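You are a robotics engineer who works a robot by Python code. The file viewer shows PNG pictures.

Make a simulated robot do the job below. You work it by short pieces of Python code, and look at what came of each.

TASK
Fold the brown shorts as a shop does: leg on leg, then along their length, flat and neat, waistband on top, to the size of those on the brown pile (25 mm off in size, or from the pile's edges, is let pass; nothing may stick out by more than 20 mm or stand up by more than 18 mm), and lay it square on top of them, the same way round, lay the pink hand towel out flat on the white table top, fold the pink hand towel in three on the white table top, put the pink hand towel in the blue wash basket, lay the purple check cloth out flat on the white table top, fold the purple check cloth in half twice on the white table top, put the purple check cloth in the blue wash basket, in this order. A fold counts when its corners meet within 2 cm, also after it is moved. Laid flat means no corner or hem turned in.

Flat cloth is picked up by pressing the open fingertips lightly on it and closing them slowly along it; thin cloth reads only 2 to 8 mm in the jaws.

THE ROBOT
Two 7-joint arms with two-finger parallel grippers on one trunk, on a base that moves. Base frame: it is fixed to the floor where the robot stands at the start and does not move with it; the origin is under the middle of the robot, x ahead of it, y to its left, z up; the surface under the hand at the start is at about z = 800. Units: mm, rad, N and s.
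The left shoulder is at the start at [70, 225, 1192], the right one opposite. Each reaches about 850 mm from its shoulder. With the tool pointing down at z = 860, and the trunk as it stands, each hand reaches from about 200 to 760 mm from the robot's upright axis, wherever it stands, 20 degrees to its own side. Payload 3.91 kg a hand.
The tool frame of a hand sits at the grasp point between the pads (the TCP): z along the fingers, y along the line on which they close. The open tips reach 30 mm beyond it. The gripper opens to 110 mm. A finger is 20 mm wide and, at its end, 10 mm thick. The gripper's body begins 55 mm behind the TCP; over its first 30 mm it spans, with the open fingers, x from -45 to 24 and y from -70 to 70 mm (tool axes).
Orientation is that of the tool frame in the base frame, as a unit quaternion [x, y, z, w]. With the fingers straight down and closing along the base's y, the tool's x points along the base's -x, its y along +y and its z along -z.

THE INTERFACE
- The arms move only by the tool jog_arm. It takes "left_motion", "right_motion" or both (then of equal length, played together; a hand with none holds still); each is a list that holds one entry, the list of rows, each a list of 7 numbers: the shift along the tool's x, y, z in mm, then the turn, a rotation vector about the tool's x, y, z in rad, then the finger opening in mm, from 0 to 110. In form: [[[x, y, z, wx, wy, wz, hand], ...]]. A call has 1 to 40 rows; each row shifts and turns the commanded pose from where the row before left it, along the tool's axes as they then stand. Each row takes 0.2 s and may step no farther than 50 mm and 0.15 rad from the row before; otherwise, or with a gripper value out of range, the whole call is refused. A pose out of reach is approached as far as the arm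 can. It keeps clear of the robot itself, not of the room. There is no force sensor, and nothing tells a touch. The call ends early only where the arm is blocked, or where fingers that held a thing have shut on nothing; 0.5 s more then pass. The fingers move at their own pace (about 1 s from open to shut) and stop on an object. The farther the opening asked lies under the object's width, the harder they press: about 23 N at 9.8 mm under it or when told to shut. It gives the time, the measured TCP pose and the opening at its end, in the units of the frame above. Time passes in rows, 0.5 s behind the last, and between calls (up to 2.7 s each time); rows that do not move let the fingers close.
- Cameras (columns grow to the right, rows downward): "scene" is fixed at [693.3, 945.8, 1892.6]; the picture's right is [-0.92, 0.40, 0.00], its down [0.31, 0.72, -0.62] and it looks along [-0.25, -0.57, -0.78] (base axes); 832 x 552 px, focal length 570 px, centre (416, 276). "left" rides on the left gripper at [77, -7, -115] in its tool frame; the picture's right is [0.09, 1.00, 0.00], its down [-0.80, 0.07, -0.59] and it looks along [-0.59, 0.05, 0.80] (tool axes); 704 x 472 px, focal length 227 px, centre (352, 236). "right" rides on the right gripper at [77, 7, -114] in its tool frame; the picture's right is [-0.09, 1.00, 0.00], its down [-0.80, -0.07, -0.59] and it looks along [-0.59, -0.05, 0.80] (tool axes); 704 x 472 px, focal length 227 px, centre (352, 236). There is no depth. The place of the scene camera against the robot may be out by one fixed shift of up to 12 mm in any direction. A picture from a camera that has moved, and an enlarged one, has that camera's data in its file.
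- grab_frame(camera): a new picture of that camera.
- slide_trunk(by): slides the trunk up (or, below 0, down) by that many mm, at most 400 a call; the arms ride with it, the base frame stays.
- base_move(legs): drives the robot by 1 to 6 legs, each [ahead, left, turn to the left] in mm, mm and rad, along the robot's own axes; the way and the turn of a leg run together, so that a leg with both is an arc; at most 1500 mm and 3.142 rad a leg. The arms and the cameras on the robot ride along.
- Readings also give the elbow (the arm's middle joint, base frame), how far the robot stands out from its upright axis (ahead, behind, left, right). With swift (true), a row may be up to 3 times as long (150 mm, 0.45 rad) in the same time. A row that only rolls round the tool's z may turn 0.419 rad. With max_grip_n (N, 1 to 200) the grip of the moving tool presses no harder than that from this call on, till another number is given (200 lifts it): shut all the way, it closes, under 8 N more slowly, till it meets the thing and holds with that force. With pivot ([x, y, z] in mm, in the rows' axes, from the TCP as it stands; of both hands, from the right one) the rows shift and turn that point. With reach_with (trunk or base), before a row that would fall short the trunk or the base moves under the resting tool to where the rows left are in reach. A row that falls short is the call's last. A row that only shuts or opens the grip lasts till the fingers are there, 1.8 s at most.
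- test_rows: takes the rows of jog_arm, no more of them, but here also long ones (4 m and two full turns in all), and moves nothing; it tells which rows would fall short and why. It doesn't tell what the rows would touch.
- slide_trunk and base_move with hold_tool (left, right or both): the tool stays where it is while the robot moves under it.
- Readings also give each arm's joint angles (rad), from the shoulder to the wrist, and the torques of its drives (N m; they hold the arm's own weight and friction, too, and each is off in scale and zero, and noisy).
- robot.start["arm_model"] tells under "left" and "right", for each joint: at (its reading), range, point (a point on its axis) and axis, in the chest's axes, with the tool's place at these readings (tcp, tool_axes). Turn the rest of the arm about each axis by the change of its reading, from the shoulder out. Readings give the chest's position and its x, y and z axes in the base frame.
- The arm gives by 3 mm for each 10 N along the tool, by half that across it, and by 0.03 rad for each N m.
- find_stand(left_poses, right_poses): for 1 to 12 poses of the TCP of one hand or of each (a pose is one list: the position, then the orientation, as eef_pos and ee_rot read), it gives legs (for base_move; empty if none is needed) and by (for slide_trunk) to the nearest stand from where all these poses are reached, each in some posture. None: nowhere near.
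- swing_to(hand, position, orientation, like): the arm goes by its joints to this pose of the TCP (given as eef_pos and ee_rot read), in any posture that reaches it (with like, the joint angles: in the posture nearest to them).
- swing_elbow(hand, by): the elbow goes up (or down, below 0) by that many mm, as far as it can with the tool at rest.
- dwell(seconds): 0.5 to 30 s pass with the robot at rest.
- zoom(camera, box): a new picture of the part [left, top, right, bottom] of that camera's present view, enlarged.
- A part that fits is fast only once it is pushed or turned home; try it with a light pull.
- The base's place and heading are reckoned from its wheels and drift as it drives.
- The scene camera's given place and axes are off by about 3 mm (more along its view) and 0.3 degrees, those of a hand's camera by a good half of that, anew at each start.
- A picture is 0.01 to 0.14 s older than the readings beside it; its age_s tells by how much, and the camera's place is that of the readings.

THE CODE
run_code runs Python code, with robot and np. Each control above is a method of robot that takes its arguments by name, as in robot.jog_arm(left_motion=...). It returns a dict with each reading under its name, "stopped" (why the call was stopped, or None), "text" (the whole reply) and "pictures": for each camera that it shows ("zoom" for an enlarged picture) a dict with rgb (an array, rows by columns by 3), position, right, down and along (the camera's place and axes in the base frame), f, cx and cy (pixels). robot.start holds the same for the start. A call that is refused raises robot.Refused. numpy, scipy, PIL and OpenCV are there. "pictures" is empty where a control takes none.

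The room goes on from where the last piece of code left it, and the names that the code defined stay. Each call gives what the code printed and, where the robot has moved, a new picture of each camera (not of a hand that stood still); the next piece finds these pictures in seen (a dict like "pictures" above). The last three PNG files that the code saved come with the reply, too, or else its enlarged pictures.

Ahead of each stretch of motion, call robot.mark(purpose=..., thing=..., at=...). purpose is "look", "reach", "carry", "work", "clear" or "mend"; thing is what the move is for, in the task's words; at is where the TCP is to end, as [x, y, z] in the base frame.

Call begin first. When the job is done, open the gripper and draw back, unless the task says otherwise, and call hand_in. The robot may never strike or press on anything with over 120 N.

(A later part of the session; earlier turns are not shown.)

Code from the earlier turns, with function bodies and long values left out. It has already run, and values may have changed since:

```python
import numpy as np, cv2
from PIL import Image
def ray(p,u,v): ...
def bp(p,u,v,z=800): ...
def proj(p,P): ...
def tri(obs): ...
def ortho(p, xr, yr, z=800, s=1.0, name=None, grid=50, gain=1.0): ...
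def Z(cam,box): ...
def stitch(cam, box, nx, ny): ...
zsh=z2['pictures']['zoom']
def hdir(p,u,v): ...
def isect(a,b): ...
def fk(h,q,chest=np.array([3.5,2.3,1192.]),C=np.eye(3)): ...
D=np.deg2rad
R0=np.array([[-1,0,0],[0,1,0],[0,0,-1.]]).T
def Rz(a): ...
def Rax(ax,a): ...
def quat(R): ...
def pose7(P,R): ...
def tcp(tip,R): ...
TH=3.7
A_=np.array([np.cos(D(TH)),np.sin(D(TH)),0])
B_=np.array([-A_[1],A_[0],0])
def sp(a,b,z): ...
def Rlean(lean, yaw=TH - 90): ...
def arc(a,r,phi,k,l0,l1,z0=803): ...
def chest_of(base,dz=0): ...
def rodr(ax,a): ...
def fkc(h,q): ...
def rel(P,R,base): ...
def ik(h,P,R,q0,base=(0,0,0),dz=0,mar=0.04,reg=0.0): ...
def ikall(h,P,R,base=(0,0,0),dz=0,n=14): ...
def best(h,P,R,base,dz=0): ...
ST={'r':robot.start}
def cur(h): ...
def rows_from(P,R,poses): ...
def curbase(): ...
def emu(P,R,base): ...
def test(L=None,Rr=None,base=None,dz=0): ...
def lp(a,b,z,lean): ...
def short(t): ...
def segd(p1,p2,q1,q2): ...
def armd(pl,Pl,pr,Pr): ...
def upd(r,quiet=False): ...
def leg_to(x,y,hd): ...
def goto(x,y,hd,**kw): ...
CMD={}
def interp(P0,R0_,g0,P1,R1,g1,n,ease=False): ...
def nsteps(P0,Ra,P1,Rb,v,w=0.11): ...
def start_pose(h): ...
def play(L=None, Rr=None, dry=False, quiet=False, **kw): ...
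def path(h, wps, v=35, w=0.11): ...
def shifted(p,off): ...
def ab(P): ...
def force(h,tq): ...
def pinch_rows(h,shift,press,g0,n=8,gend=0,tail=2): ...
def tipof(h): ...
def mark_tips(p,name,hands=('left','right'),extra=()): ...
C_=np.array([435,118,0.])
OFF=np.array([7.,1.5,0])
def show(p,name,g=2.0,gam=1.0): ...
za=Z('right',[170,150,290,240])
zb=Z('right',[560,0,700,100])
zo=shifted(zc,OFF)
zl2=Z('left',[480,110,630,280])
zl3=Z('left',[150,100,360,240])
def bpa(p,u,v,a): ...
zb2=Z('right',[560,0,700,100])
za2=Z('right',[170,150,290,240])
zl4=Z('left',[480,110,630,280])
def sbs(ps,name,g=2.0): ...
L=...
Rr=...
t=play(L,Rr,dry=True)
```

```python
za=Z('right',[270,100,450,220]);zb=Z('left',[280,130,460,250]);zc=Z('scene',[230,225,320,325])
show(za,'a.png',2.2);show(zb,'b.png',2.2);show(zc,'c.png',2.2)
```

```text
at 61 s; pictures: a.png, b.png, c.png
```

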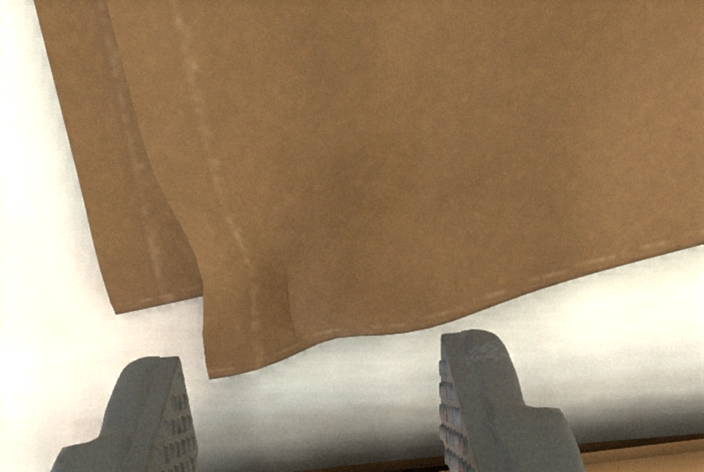

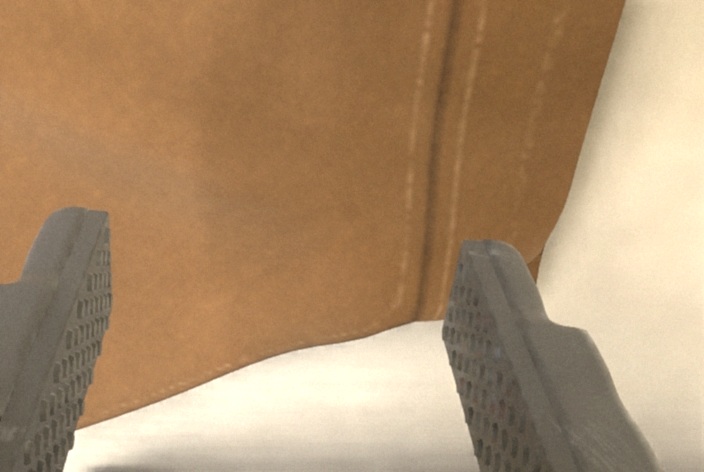

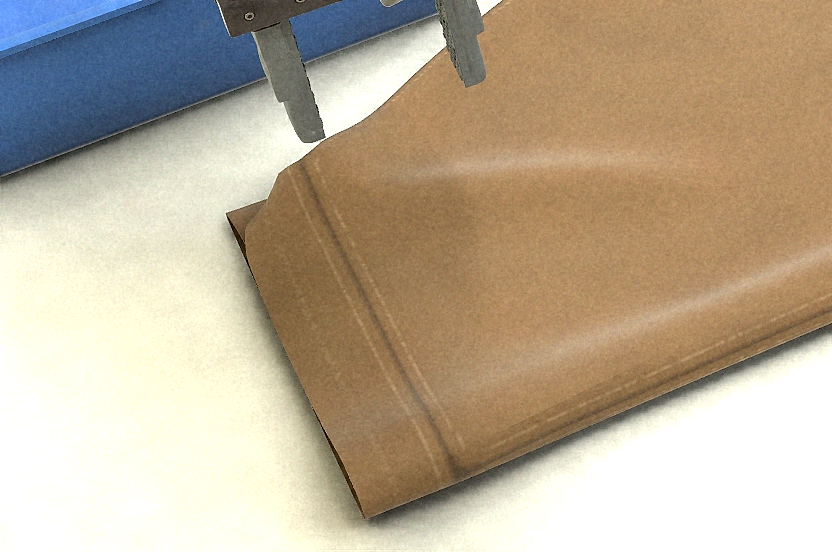

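```python
zo=shifted(zc,OFF)
X,e=tri([(zo,301,158),(zb,416,321)]);print('band end',ab(X),e)
for z in (804,808,812): print(z,'top hem corner',ab(bp(za,210,379,z)),'low',ab(bp(za,116,313,z)),'top notch',ab(bp(seen['right'],503,135,z)))
print('lower notch (start)',ab(bp(shifted(zsh,OFF+np.array([0,4,0])),319,94,803)))
zd=Z('scene',[232,240,277,275]);show(zd,'a.png',2.6)
ze=Z('left',[370,150,450,230]);show(ze,'b.png',2.2)
zf=Z('scene',[365,205,455,280]);show(zf,'c.png',2.2)
```

```text
band end [ 253.17 -187.03  833.68] [np.float64(0.9), np.float64(0.9)]
804 top hem corner [-163.67 -339.88  804.  ] low [-185.83 -317.97  804.  ] top notch [  16.63 -291.91  804.  ]
808 top hem corner [-162.98 -337.93  808.  ] low [-184.75 -316.4   808.  ] top notch [  14.18 -290.8   808.  ]
812 top hem corner [-162.28 -335.98  812.  ] low [-183.67 -314.83  812.  ] top notch [  11.74 -289.68  812.  ]
lower notch (start) [  -8.52 -293.96  803.  ]
at 61 s; pictures: a.png, b.png, c.png
```

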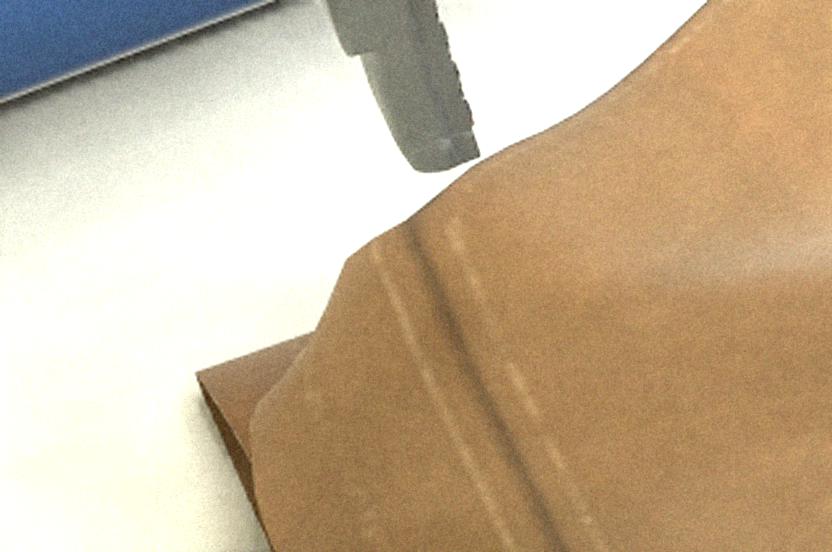

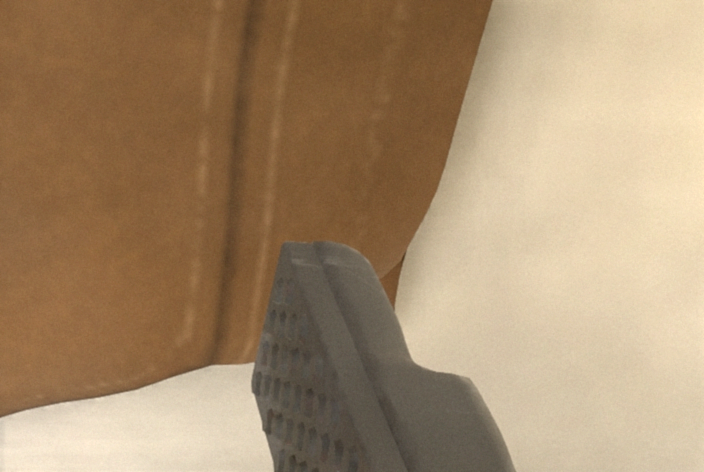

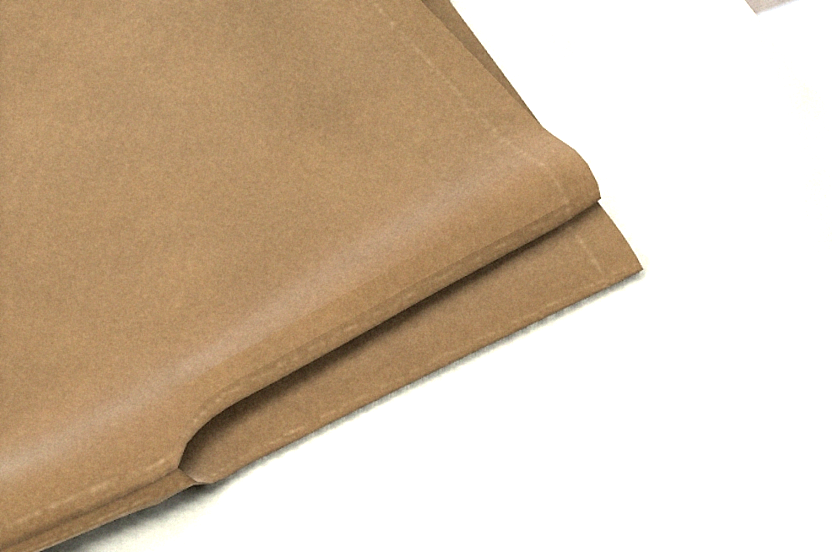

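```python
CMD.clear()
L=path('left',[(*lp(-110,-112,870,0),50,9),(*lp(-135,-112,825,0),50,3),(*lp(-135,-112,805,0),50,3)])
Rr=path('right',[(*lp(-184,-303,850,0),0,9),(*lp(-184,-303,818,0),0,3),(*lp(-184,-303,799.5,0),0,3)])
t=play(L,Rr,dry=True);print(t,len(L),len(Rr))
if t.startswith('every'):
    robot.mark(purpose='mend',thing='brown shorts',at=[float(v) for v in L[-1][0]])
    r=play(L,Rr)
    CMD['left']=L[-1][:2];CMD['right']=Rr[-1][:2]
    za=Z('right',[260,100,440,220]);zb=Z('left',[240,60,480,220]);show(za,'a.png',2.2);show(zb,'b.png',2.2)
    print(ST['r']['left_joint torques'],ST['r']['right_joint torques'])
```

```text
every row is in reach 15 15
t 65.2 stopped: None base [ 46.2   4.1 -25.4] chest z 1191.2
  left tip [308.1  -1.4 805.8] g 50.0 elb [507.0, 171.0, 1210.0] q [1.677, 0.476, -2.098, 2.424, -1.173, -0.286, 2.372]
  right tip [ 270.8 -196.9  802.3] g 0.0 elb [227.0, -432.1, 1252.0] q [1.826, 0.368, -2.203, 2.276, -1.007, -0.15, -1.857]
    left err [0.7 1.  0.8] [0.2 0.2 0. ]
    right err [-0.1 -0.7  2.8] [-0.1 -0.1 -0.1]
[10.51, 0.19, 4.56, 2.47, -0.1, 0.02, -0.06] [14.84, 0.46, 5.79, 0.37, 0.14, -0.22, -0.03]
at 65 s; pictures: scene, right, left, a.png, b.png
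```

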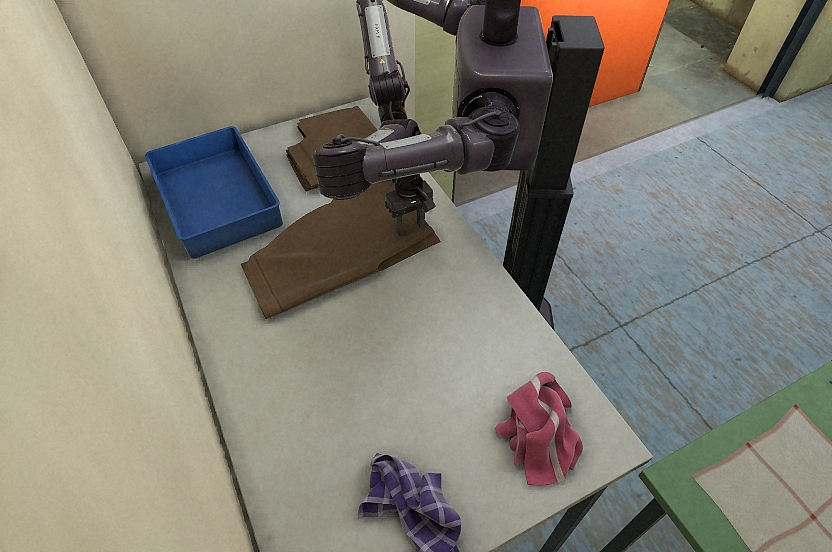

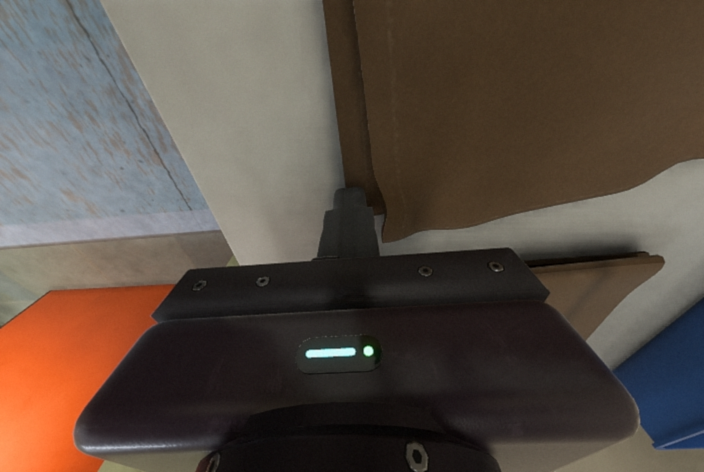

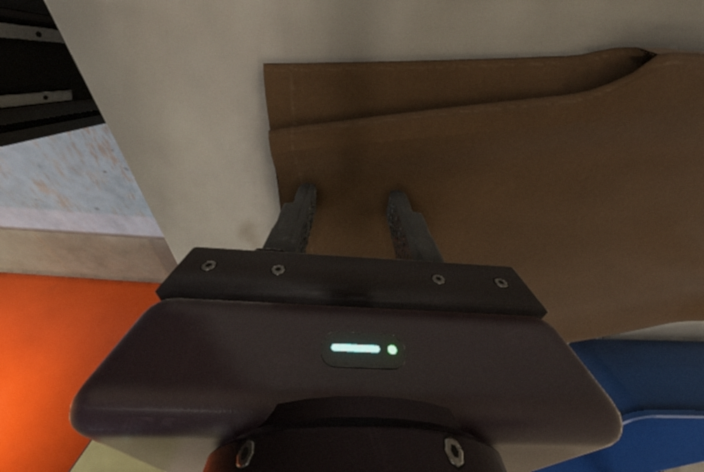

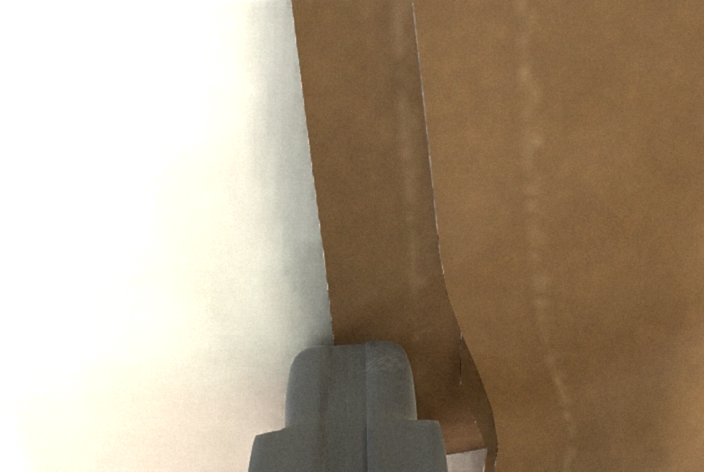

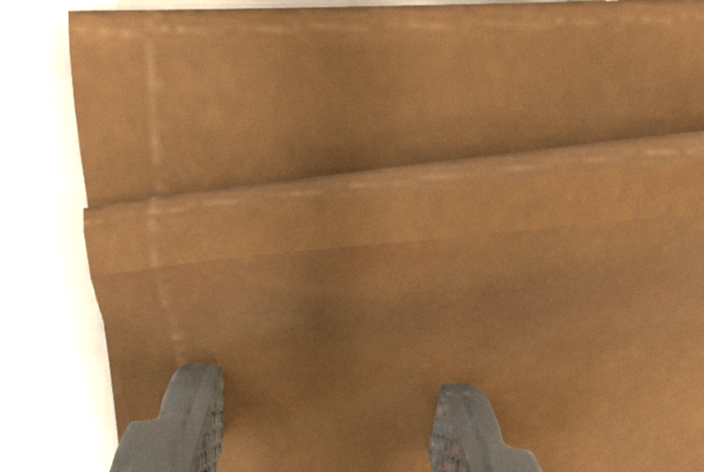

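```python
L=path('left',[(*lp(-135,-112,803.6,0),50,1),(*lp(-139,-93,803.6,0),50,6)])
robot.mark(purpose='mend',thing='brown shorts',at=[float(v) for v in L[-1][0]])
r=play(L,None);CMD['left']=L[-1][:2]
za=Z('right',[260,100,440,260]);zb=Z('left',[200,20,704,260]);show(za,'a.png',2.2);show(zb,'b.png',2.2)
print(ST['r']['left_joint torques'])
```

```text
t 67.1 stopped: None base [ 46.2   4.1 -25.4] chest z 1189.7
  left tip [302.9  15.9 804.9] g 50.0 elb [507.0, 183.0, 1211.0] q [1.689, 0.515, -2.138, 2.482, -1.159, -0.33, 2.372]
  right tip [ 270.8 -196.9  802.3] g 0.0 elb [227.0, -433.0, 1251.0] q [1.829, 0.37, -2.199, 2.279, -1.007, -0.147, -1.855]
    left err [ 0.6 -0.2  1.3] [-0.2 -0.  -0.1]
[8.41, 0.06, 2.82, 3.51, -0.31, 0.58, -0.03]
at 67 s; pictures: scene, left, a.png, b.png
```

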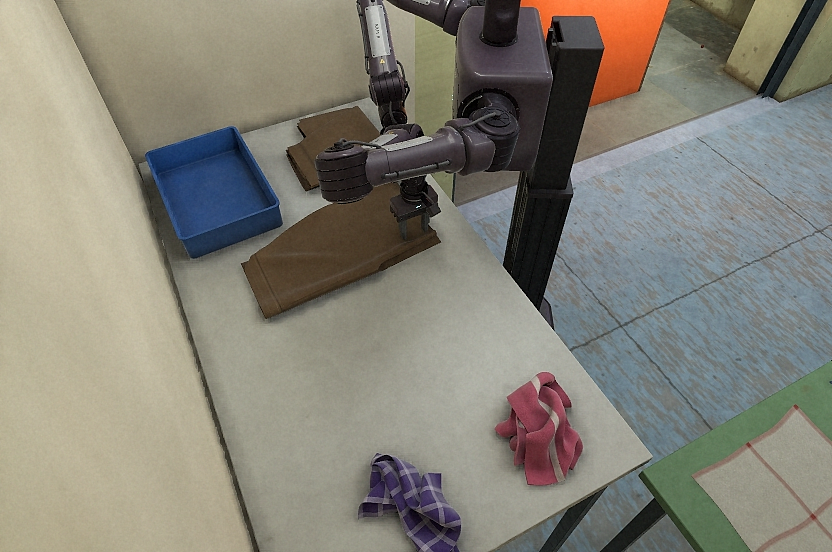

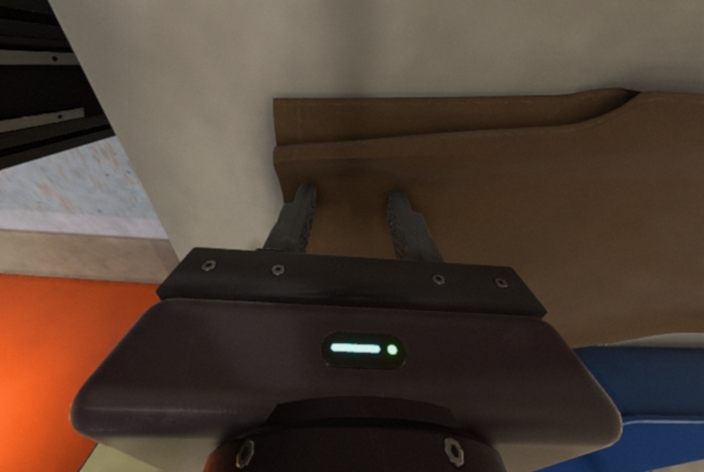

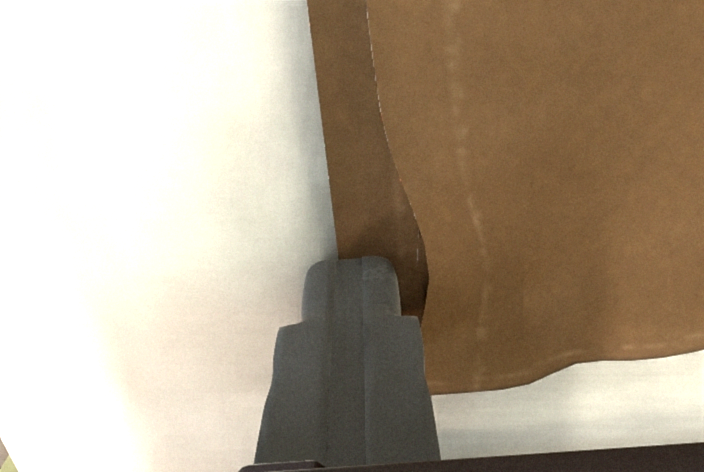

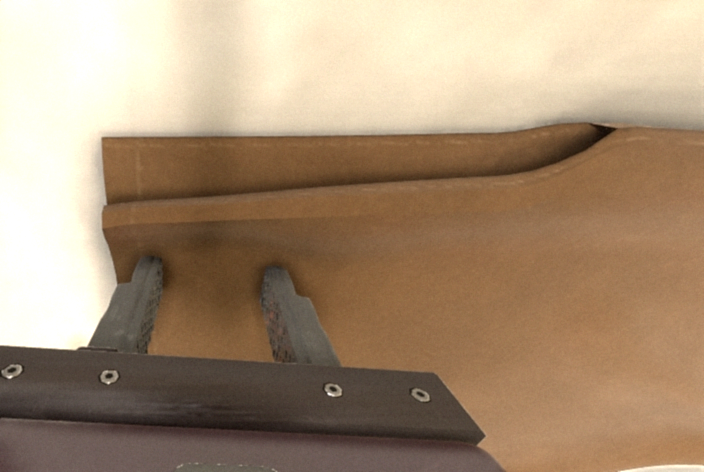

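```python
for z in (806,812): print(z,ab(bp(za,440,394,z)),ab(bp(za,580,363,z)),'hem edge',ab(bp(za,428,275,z)),ab(bp(za,368,20,z)),'low',ab(bp(za,310,20,803)))
print('inner low',ab(bp(zb,102,137,803)),'top',[bpa(zb,*uv,-190) for uv in [(106,205),(102,222),(112,255)]])
fr=robot.grab_frame(camera='right')['pictures']['right'];show(fr,'a.png',1.8)
```

```text
806 [-164.03 -330.2   806.  ] [-128.77 -323.77  806.  ] hem edge [-166.2  -296.07  806.  ] [-175.79 -243.68  806.  ] low [-186.65 -243.06  803.  ]
812 [-164.55 -325.79  812.  ] [-130.8  -319.63  812.  ] hem edge [-166.63 -293.11  812.  ] [-175.81 -242.96  812.  ] low [-186.65 -243.06  803.  ]
inner low [-188.83  -32.74  803.  ] top [array([-190.  ,  -58.83,  803.74]), array([-190.  ,  -63.66,  812.18]), array([-190.  ,  -82.83,  802.97])]
at 67 s; pictures: a.png
```

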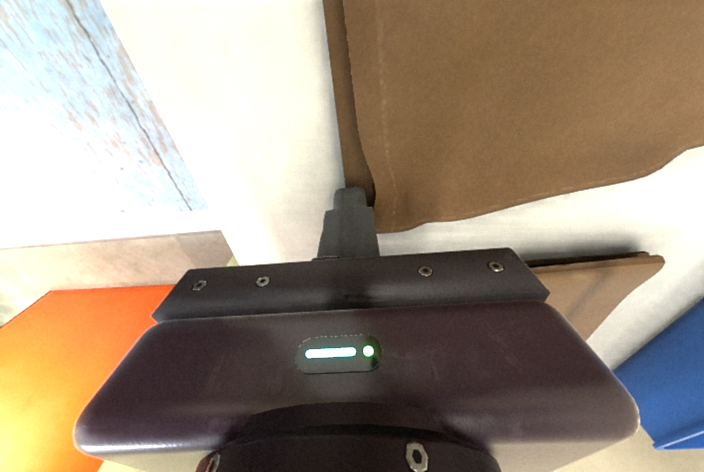

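```python
Rr=path('right',[(*lp(-184,-305,825,0),0,2),(*lp(-147,-327,825,0),0,2),(*lp(-147,-327,800.5,0),0,3),(*lp(-162,-326,800.5,0),0,5),(*lp(-162,-326,800.5,0),0,1),(*lp(-160,-324,830,0),0,2),(*lp(-130,-305,875,0),20,2)])
robot.mark(purpose='mend',thing='brown shorts',at=[float(v) for v in Rr[-5][0]])
r=play(None,Rr);CMD['right']=Rr[-1][:2]
za=Z('right',[250,80,450,230]);show(za,'a.png',2.2)
```

```text
t 71.8 stopped: None base [ 46.2   4.1 -25.4] chest z 1190.6
  left tip [302.5  17.  804.9] g 49.7 elb [507.0, 183.0, 1211.0] q [1.686, 0.515, -2.14, 2.482, -1.159, -0.332, 2.374]
  right tip [ 325.7 -194.1  874.8] g 20.2 elb [214.0, -427.0, 1297.0] q [1.984, 0.377, -2.049, 2.201, -1.093, 0.127, -1.881]
    right err [ 0.7  0.7 -0.2] [ 0.1 -0.1 -0.1]
at 72 s; pictures: scene, right, a.png
```

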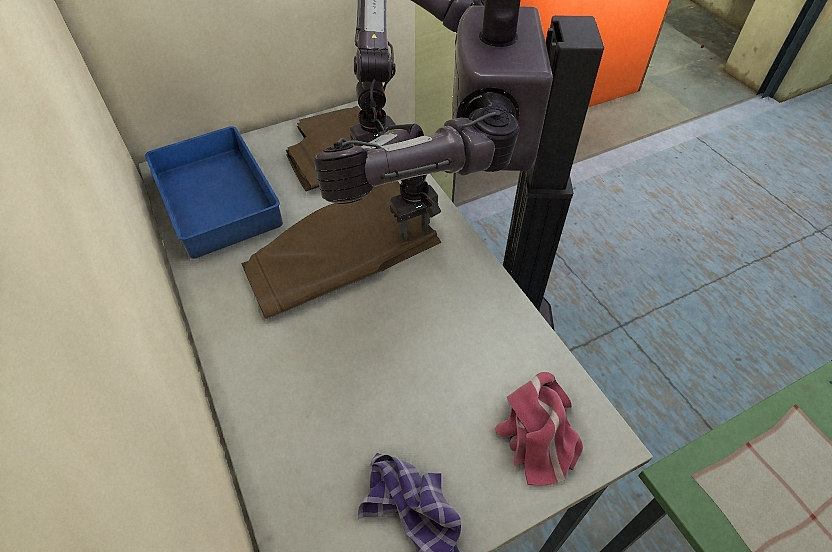

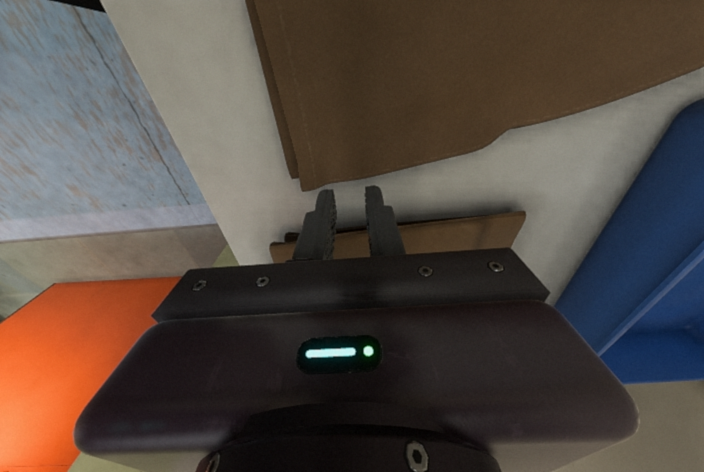

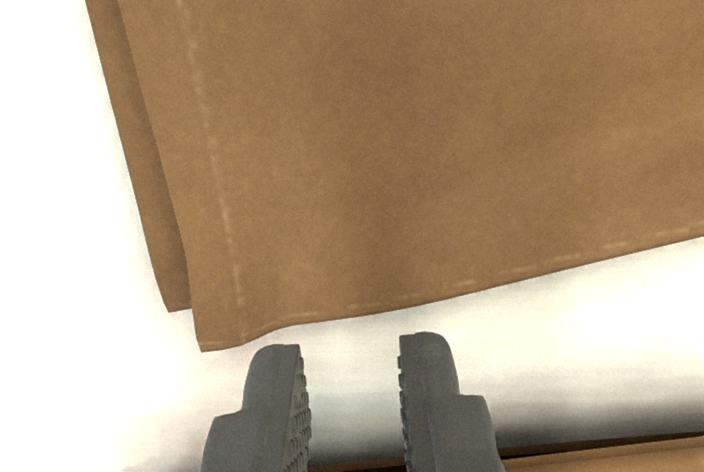

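```python
print(ab(bp(za,201,352,807)),ab(bp(za,168,312,804)))
L=path('left',[(*lp(-139,-95,835,0),50,2),(*lp(-90,-70,870,0),35,2),(*lp(62,-22,870,0),0,6)])
Rr=path('right',[(*lp(18,-272,850,0),60,10)])
t=play(L,Rr,dry=True);print(t,len(L),len(Rr))
if t.startswith('every'):
    robot.mark(purpose='reach',thing='brown shorts',at=[float(v) for v in L[-1][0]])
    r=play(L,Rr)
    CMD['left']=L[-1][:2];CMD['right']=Rr[-1][:2]
    zz=Z('scene',[220,140,480,330])
    ortho(shifted(zz,OFF),(200,780),(-260,200),z=808,s=1.8,name='o1.png',gain=1.7)
    zb=Z('right',[590,0,704,130]);show(zb,'b.png',2.4)
```

```text
[-180.82 -323.3   807.  ] [-189.02 -310.16  804.  ]
left hand would fall short: row 3, 4 (row 3: joint 4, 5 at its end ; short by 33.0 mm and 0.0 rad; another posture of the arm reaches the last pose) 10 10
at 72 s; pictures: scene
```

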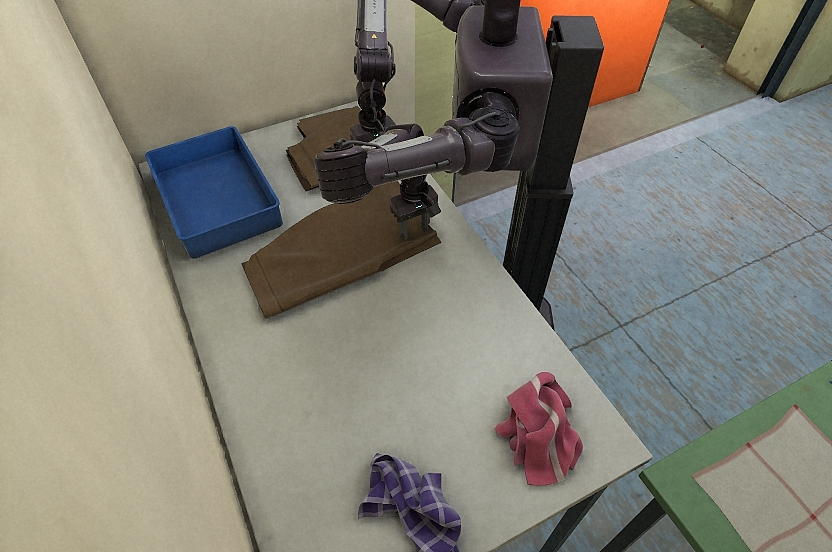

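```python
L=path('left',[(*lp(-137,-97,825,0),50,2),(*lp(-70,-100,856,0),35,3),(*lp(62,-22,870,0),0,5)])
t=play(L,Rr,dry=True);print(t,len(L),len(Rr))
if t.startswith('every'):
    robot.mark(purpose='reach',thing='brown shorts',at=[float(v) for v in L[-1][0]])
    r=play(L,Rr)
    CMD['left']=L[-1][:2];CMD['right']=Rr[-1][:2]
    zz=Z('scene',[220,140,480,330])
    ortho(shifted(zz,OFF),(200,780),(-260,200),z=808,s=1.8,name='o1.png',gain=1.7)
    zb=Z('right',[590,0,704,130]);show(zb,'b.png',2.4)
```

```text
every row is in reach 10 10
t 74.3 stopped: None base [ 46.2   4.1 -25.4] chest z 1191.2
  left tip [498.5 101.5 869.6] g 0.0 elb [432.0, 373.0, 1235.0] q [2.012, 1.189, -2.171, 2.215, -1.323, 0.017, 1.484]
  right tip [ 471.2 -151.8  849.8] g 59.8 elb [284.0, -338.0, 1269.0] q [1.866, 0.003, -2.082, 1.555, -1.066, 0.304, -2.093]
    left err [ 0.3  1.5 -0.4] [-0.1  0.2 -0.2]
    right err [ 0.9  0.5 -0.2] [-0.   0.3 -0.1]
at 74 s; pictures: scene, right, left, o1.png, b.png
```

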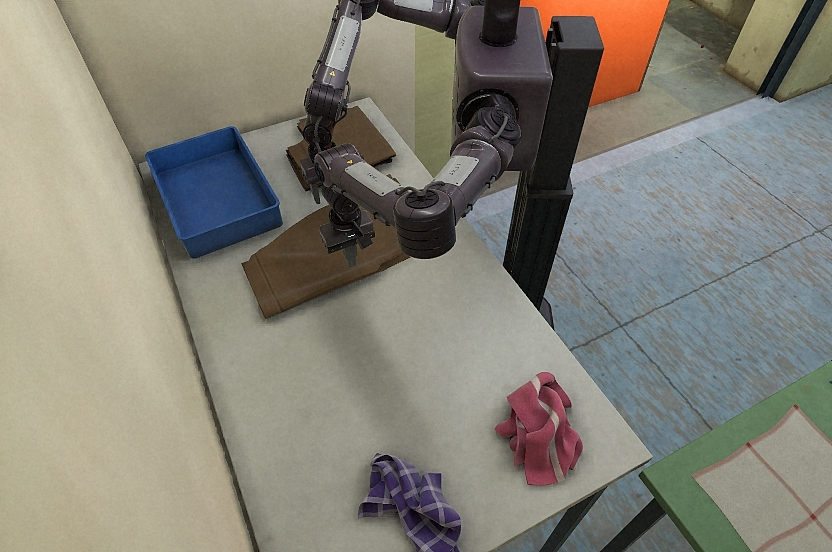

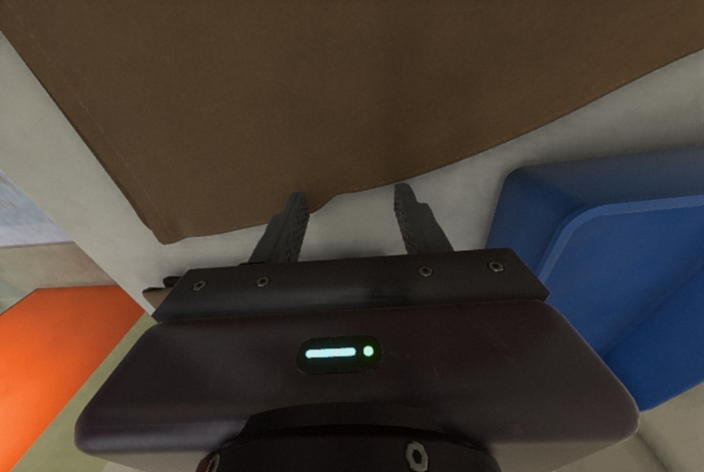

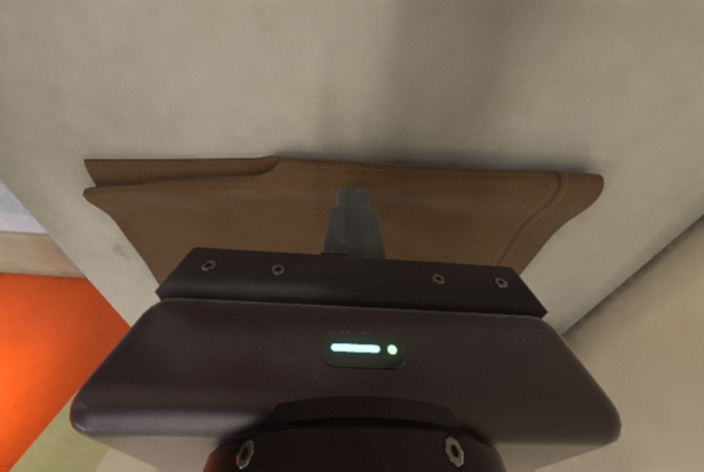

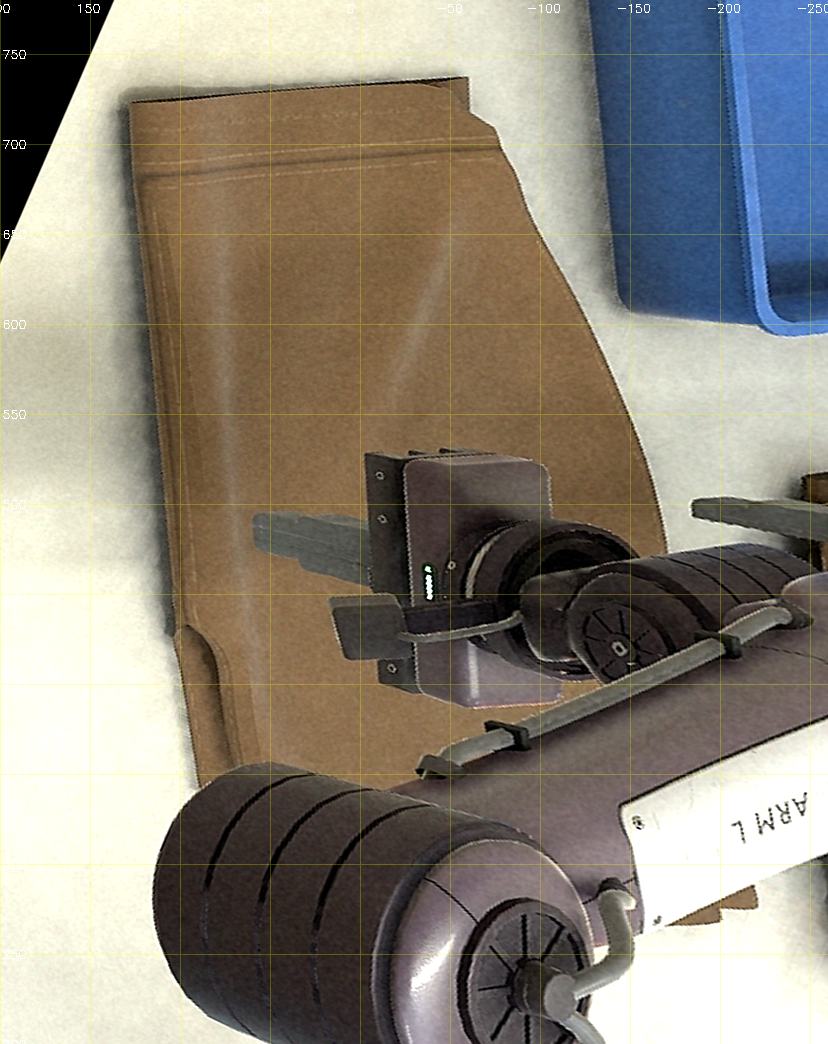

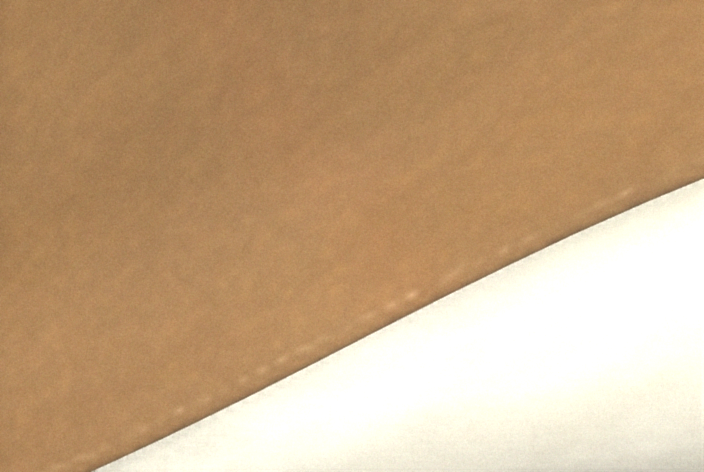

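```python
def lpy(a,b,z,yaw,lean=0):
    R=Rlean(lean,TH-90+yaw);return tcp(sp(a,b,z),R),R
L=path('left',[(*lp(66,-22,834,0),0,2),(*lp(66,-14,812,0),0,3),(*lp(66,-10,802,0),0,2),(*lp(66,-10,802,0),104,8),(*lp(66,-10,802,0),104,2),(*lp(70,-12,835,0),104,2),(*lp(130,-16,868,0),50,3)])
Rr=path('right',[(*lpy(60,-280,862,38),60,8)]);Rr+= [Rr[-1]]*(len(L)-len(Rr))
t=play(L,Rr,dry=True);print(t,len(L),len(Rr))
if t.startswith('every'):
    robot.mark(purpose='work',thing='brown shorts',at=[float(v) for v in L[8][0]])
    r=play(L,Rr)
    CMD['left']=L[-1][:2];CMD['right']=Rr[-1][:2]
    zz=Z('scene',[230,215,430,345]);show(zz,'a.png',2.0)
    u=proj(r['pictures']['right'],sp(260,-185,818));print(u)
    zb=Z('right',[int(min(u[0]-60,584)),int(u[1]-45),int(min(u[0]+60,704)),int(u[1]+45)]);show(zb,'b.png',2.4)
```

```text
every row is in reach 22 22
t 81.5 stopped: None base [ 46.2   4.1 -25.4] chest z 1188.8
  left tip [566.3 110.5 867.4] g 49.7 elb [441.0, 363.0, 1230.0] q [1.946, 1.15, -2.11, 1.967, -1.33, 0.065, 1.288]
  right tip [ 513.5 -157.7  861.9] g 59.8 elb [288.0, -303.0, 1290.0] q [1.958, -0.113, -2.218, 1.401, -0.941, 0.485, -2.761]
    left err [ 0.6  0.2 -0.6] [-0.2  0.2 -0.1]
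    right err [ 0.7 -0.1 -0.1] [-0.2  0.2 -0.4]
Traceback (most recent call last):
  File "code50", line 12, in <module>
    u=proj(r['pictures']['right'],sp(260,-185,818));print(u)
           ~~~~~~~~~~~~~^^^^^^^^^
KeyError: 'right'
at 81 s; pictures: scene, right, left, a.png
```

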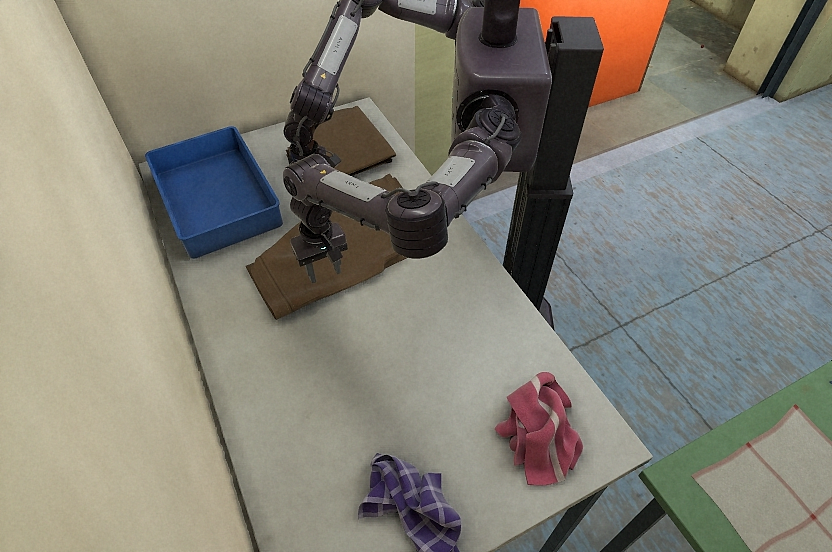

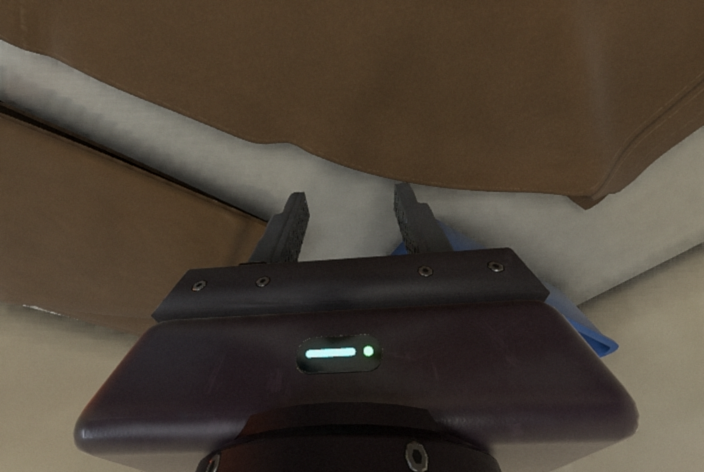

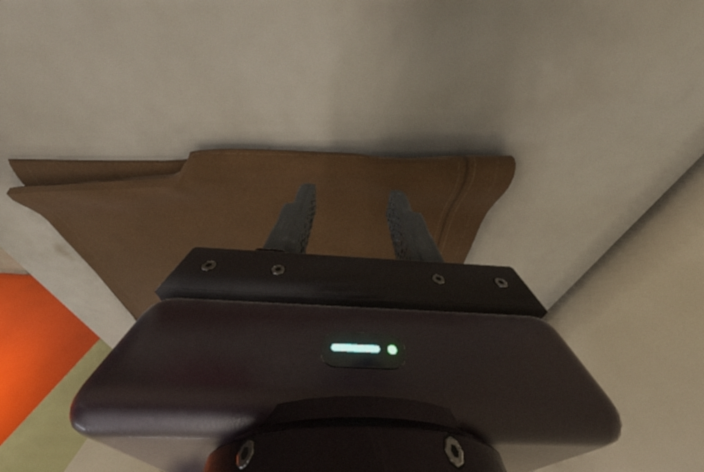

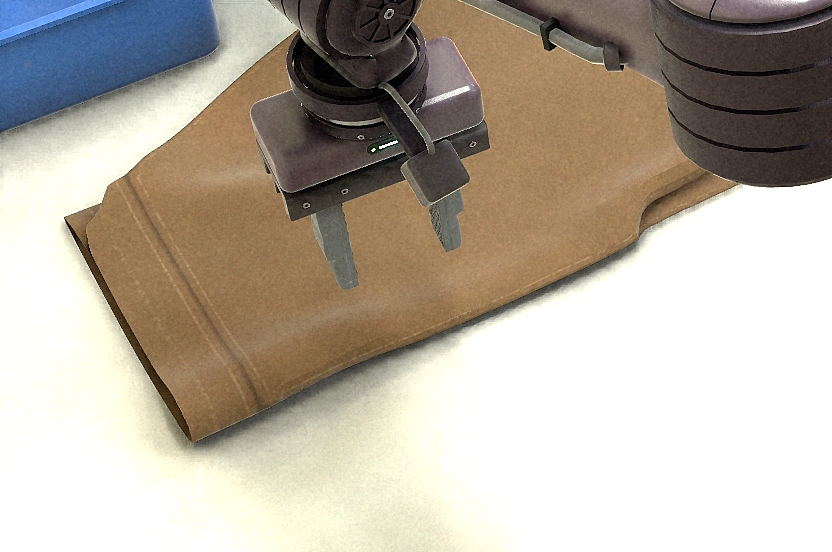

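```python
zb=Z('right',[540,140,680,230]);show(zb,'b.png',2.6)
ortho(shifted(zz,OFF),(380,780),(-160,200),z=808,s=2.2,name='o1.png',gain=1.7)
zl5=Z('left',[150,110,550,260]);show(zl5,'a.png',2.0)
```

```text
at 81 s; pictures: b.png, o1.png, a.png
```

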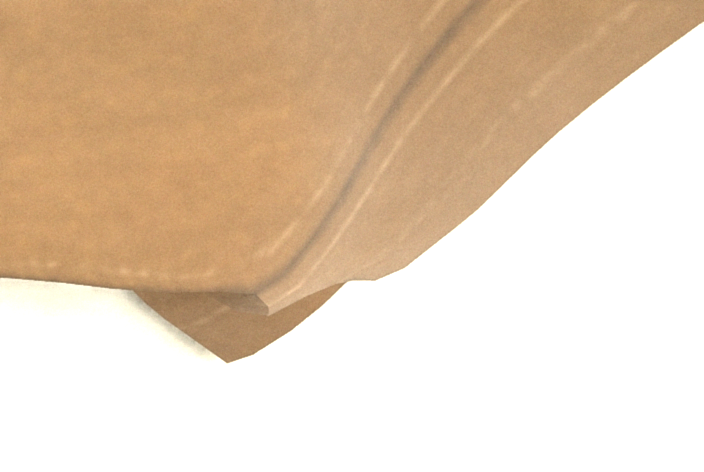

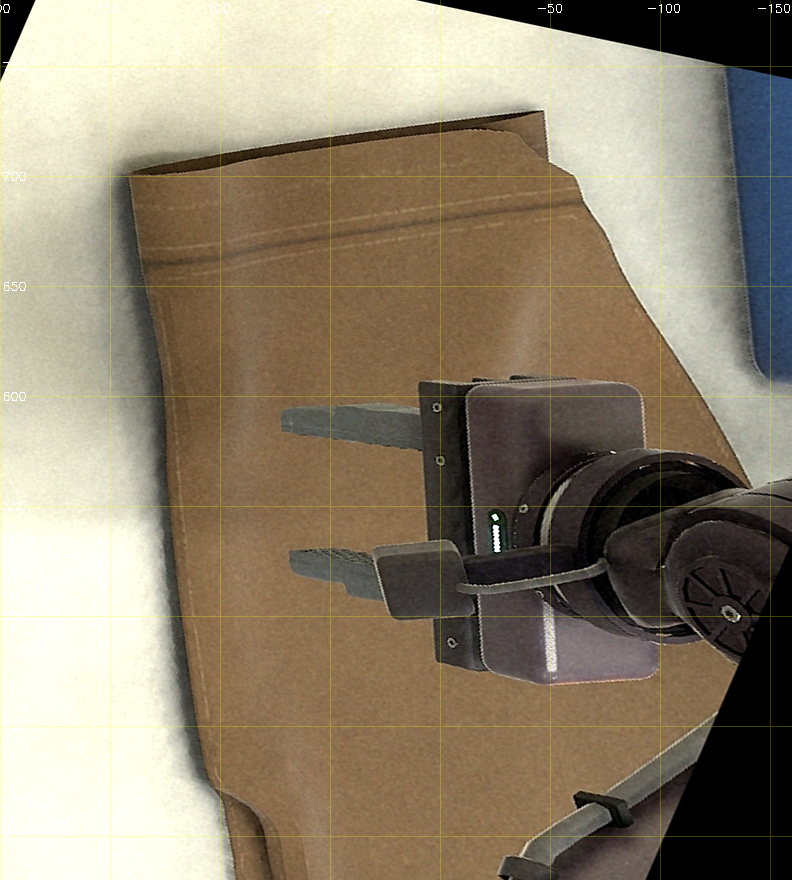

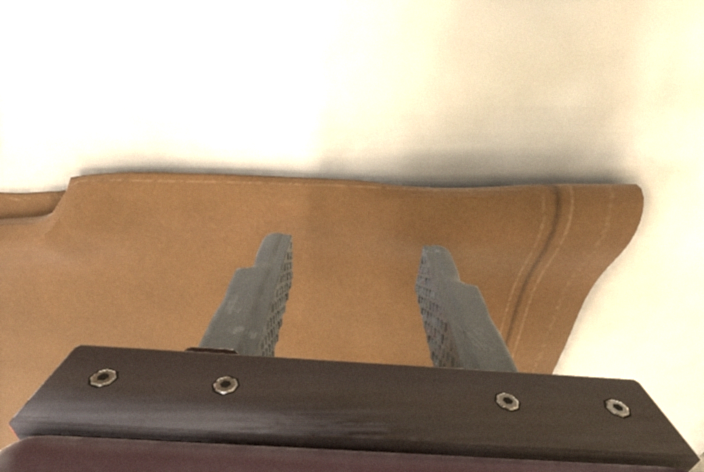

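```python
zc=Z('scene',[238,243,283,278]);show(zc,'a.png',2.6);zo=shifted(zc,OFF)
W=tri([(shifted(zz,OFF),64,217),(zb,228,362)]);print('lower waist corner',W)
print(tri([(shifted(zz,OFF),110,185),(zb,268,313)]),tri([(shifted(zz,OFF),89,226),(zb,375,280)]))
Hh=bp(seen['left'],9,159,803);print('inner hem',Hh,'crotch',bp(zl5,70,178,812))
d=W[0]-Hh;d0=np.array([290+189,-196+35.5]);print(np.linalg.norm(d[:2]),np.linalg.norm(d0),np.rad2deg(np.arctan2(d[1],d[0])-np.arctan2(d0[1],d0[0])))
```

```text
lower waist corner (array([729.36, -48.65, 804.98]), [np.float64(0.8), np.float64(0.8)])
(array([698.46, -44.5 , 824.72]), [np.float64(0.5), np.float64(0.5)]) (array([717.61, -27.23, 815.55]), [np.float64(0.1), np.float64(0.1)])
inner hem [249.57  73.22 803.  ] crotch [423.02 108.63 812.  ]
495.0277855783292 505.17447481043615 4.272573939468407
at 81 s; pictures: a.png
```

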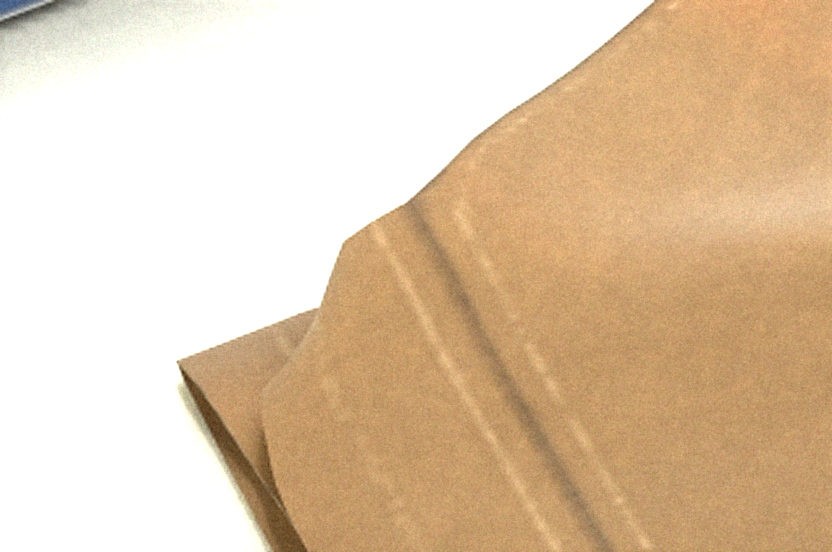

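```python
def setframe(th,c):
    global TH,A_,B_,C_
    TH=th;A_=np.array([np.cos(D(th)),np.sin(D(th)),0]);B_=np.array([-A_[1],A_[0],0]);C_=np.array([c[0],c[1],0.])
def Rlean(lean,yaw=None): return Rax(A_,lean)@Rz(TH-90 if yaw is None else yaw)@R0
setframe(7.5,(416.3,107.8))
L=path('left',[(*lp(218,-16,850,0),0,4),(*lp(218,-15,832,0),0,1),(*lp(218,-7,812,0),0,3),(*lp(218,-3,802.5,0),0,2),(*lp(218,-3,802.5,0),104,8),(*lp(218,-3,802.5,0),104,1),(*lpy(212,52,802.5,5),104,7),(*lpy(212,52,802.5,5),104,1),(*lpy(212,50,835,5),104,2),(*lpy(215,0,880,15),70,3)])
t=play(L,None,dry=True);print(t,len(L))
if t.startswith('every'):
    robot.mark(purpose='work',thing='brown shorts',at=[float(v) for v in L[-6][0]])
    r=play(L,None)
    CMD['left']=L[-1][:2]
    zz=Z('scene',[220,160,480,360])
    ortho(shifted(zz,OFF),(200,780),(-260,260),z=808,s=1.7,name='o1.png',gain=1.7)
    fr=robot.grab_frame(camera='right')['pictures']['right'];show(fr,'a.png',1.8)
```

```text
every row is in reach 32
t 90.1 stopped: None base [ 46.2   4.1 -25.4] chest z 1192.3
  left tip [629.8 136.5 878.6] g 70.2 elb [447.0, 355.0, 1231.0] q [1.904, 1.121, -2.059, 1.714, -1.365, 0.113, 1.4]
  right tip [ 513.8 -157.5  862. ] g 59.8 elb [289.0, -303.0, 1291.0] q [1.951, -0.115, -2.222, 1.4, -0.937, 0.48, -2.761]
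    left err [ 0.4  0.6 -1.4] [-0.   0.2 -0.3]
at 90 s; pictures: scene, left, o1.png, a.png
```

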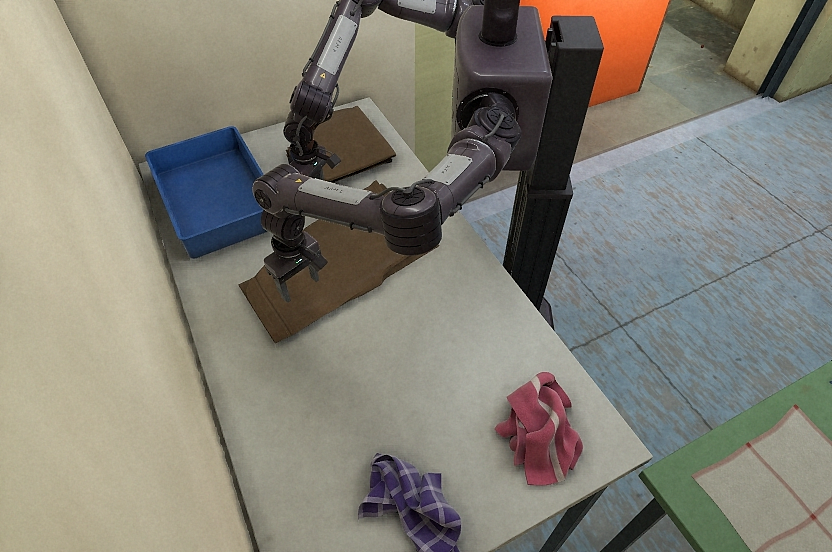

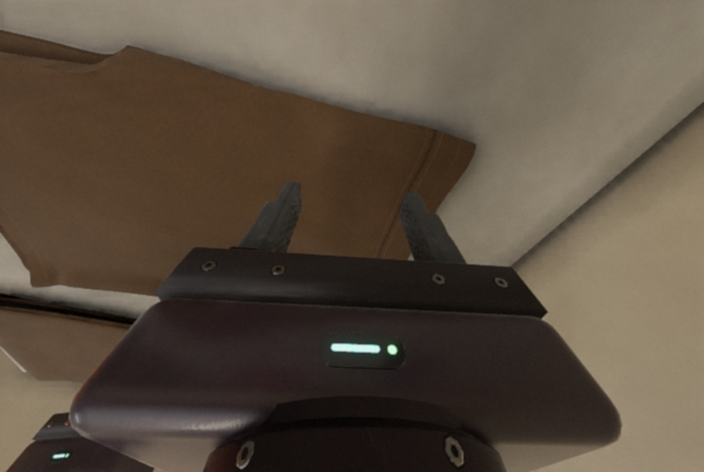

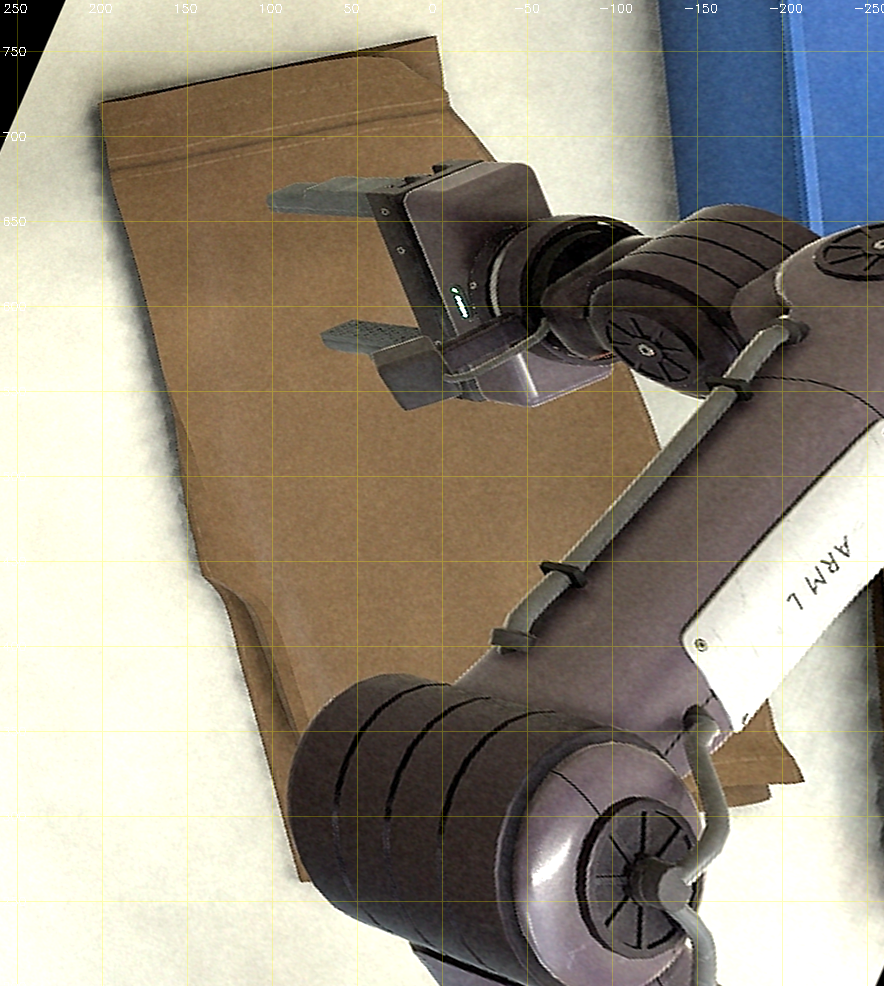

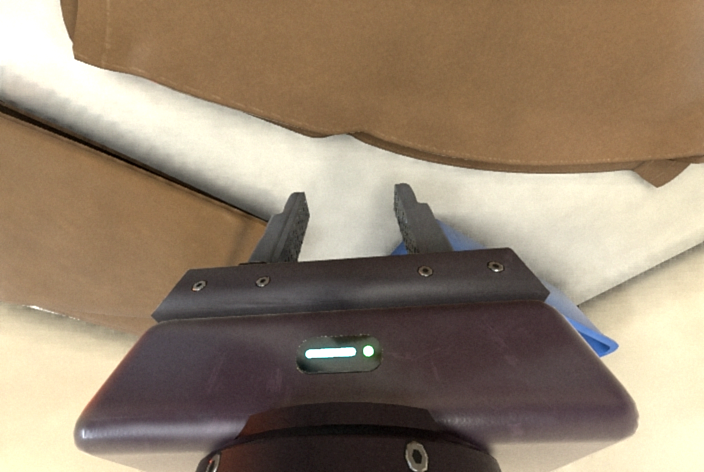

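```python
zb=Z('right',[590,120,704,200]);show(zb,'b.png',2.6)
zc=Z('scene',[232,255,312,350]);show(zc,'a.png',2.4);zo=shifted(zc,OFF)
za=Z('right',[30,0,200,110]);show(za,'c.png',2.4)
```

```text
at 90 s; pictures: b.png, a.png, c.png
```

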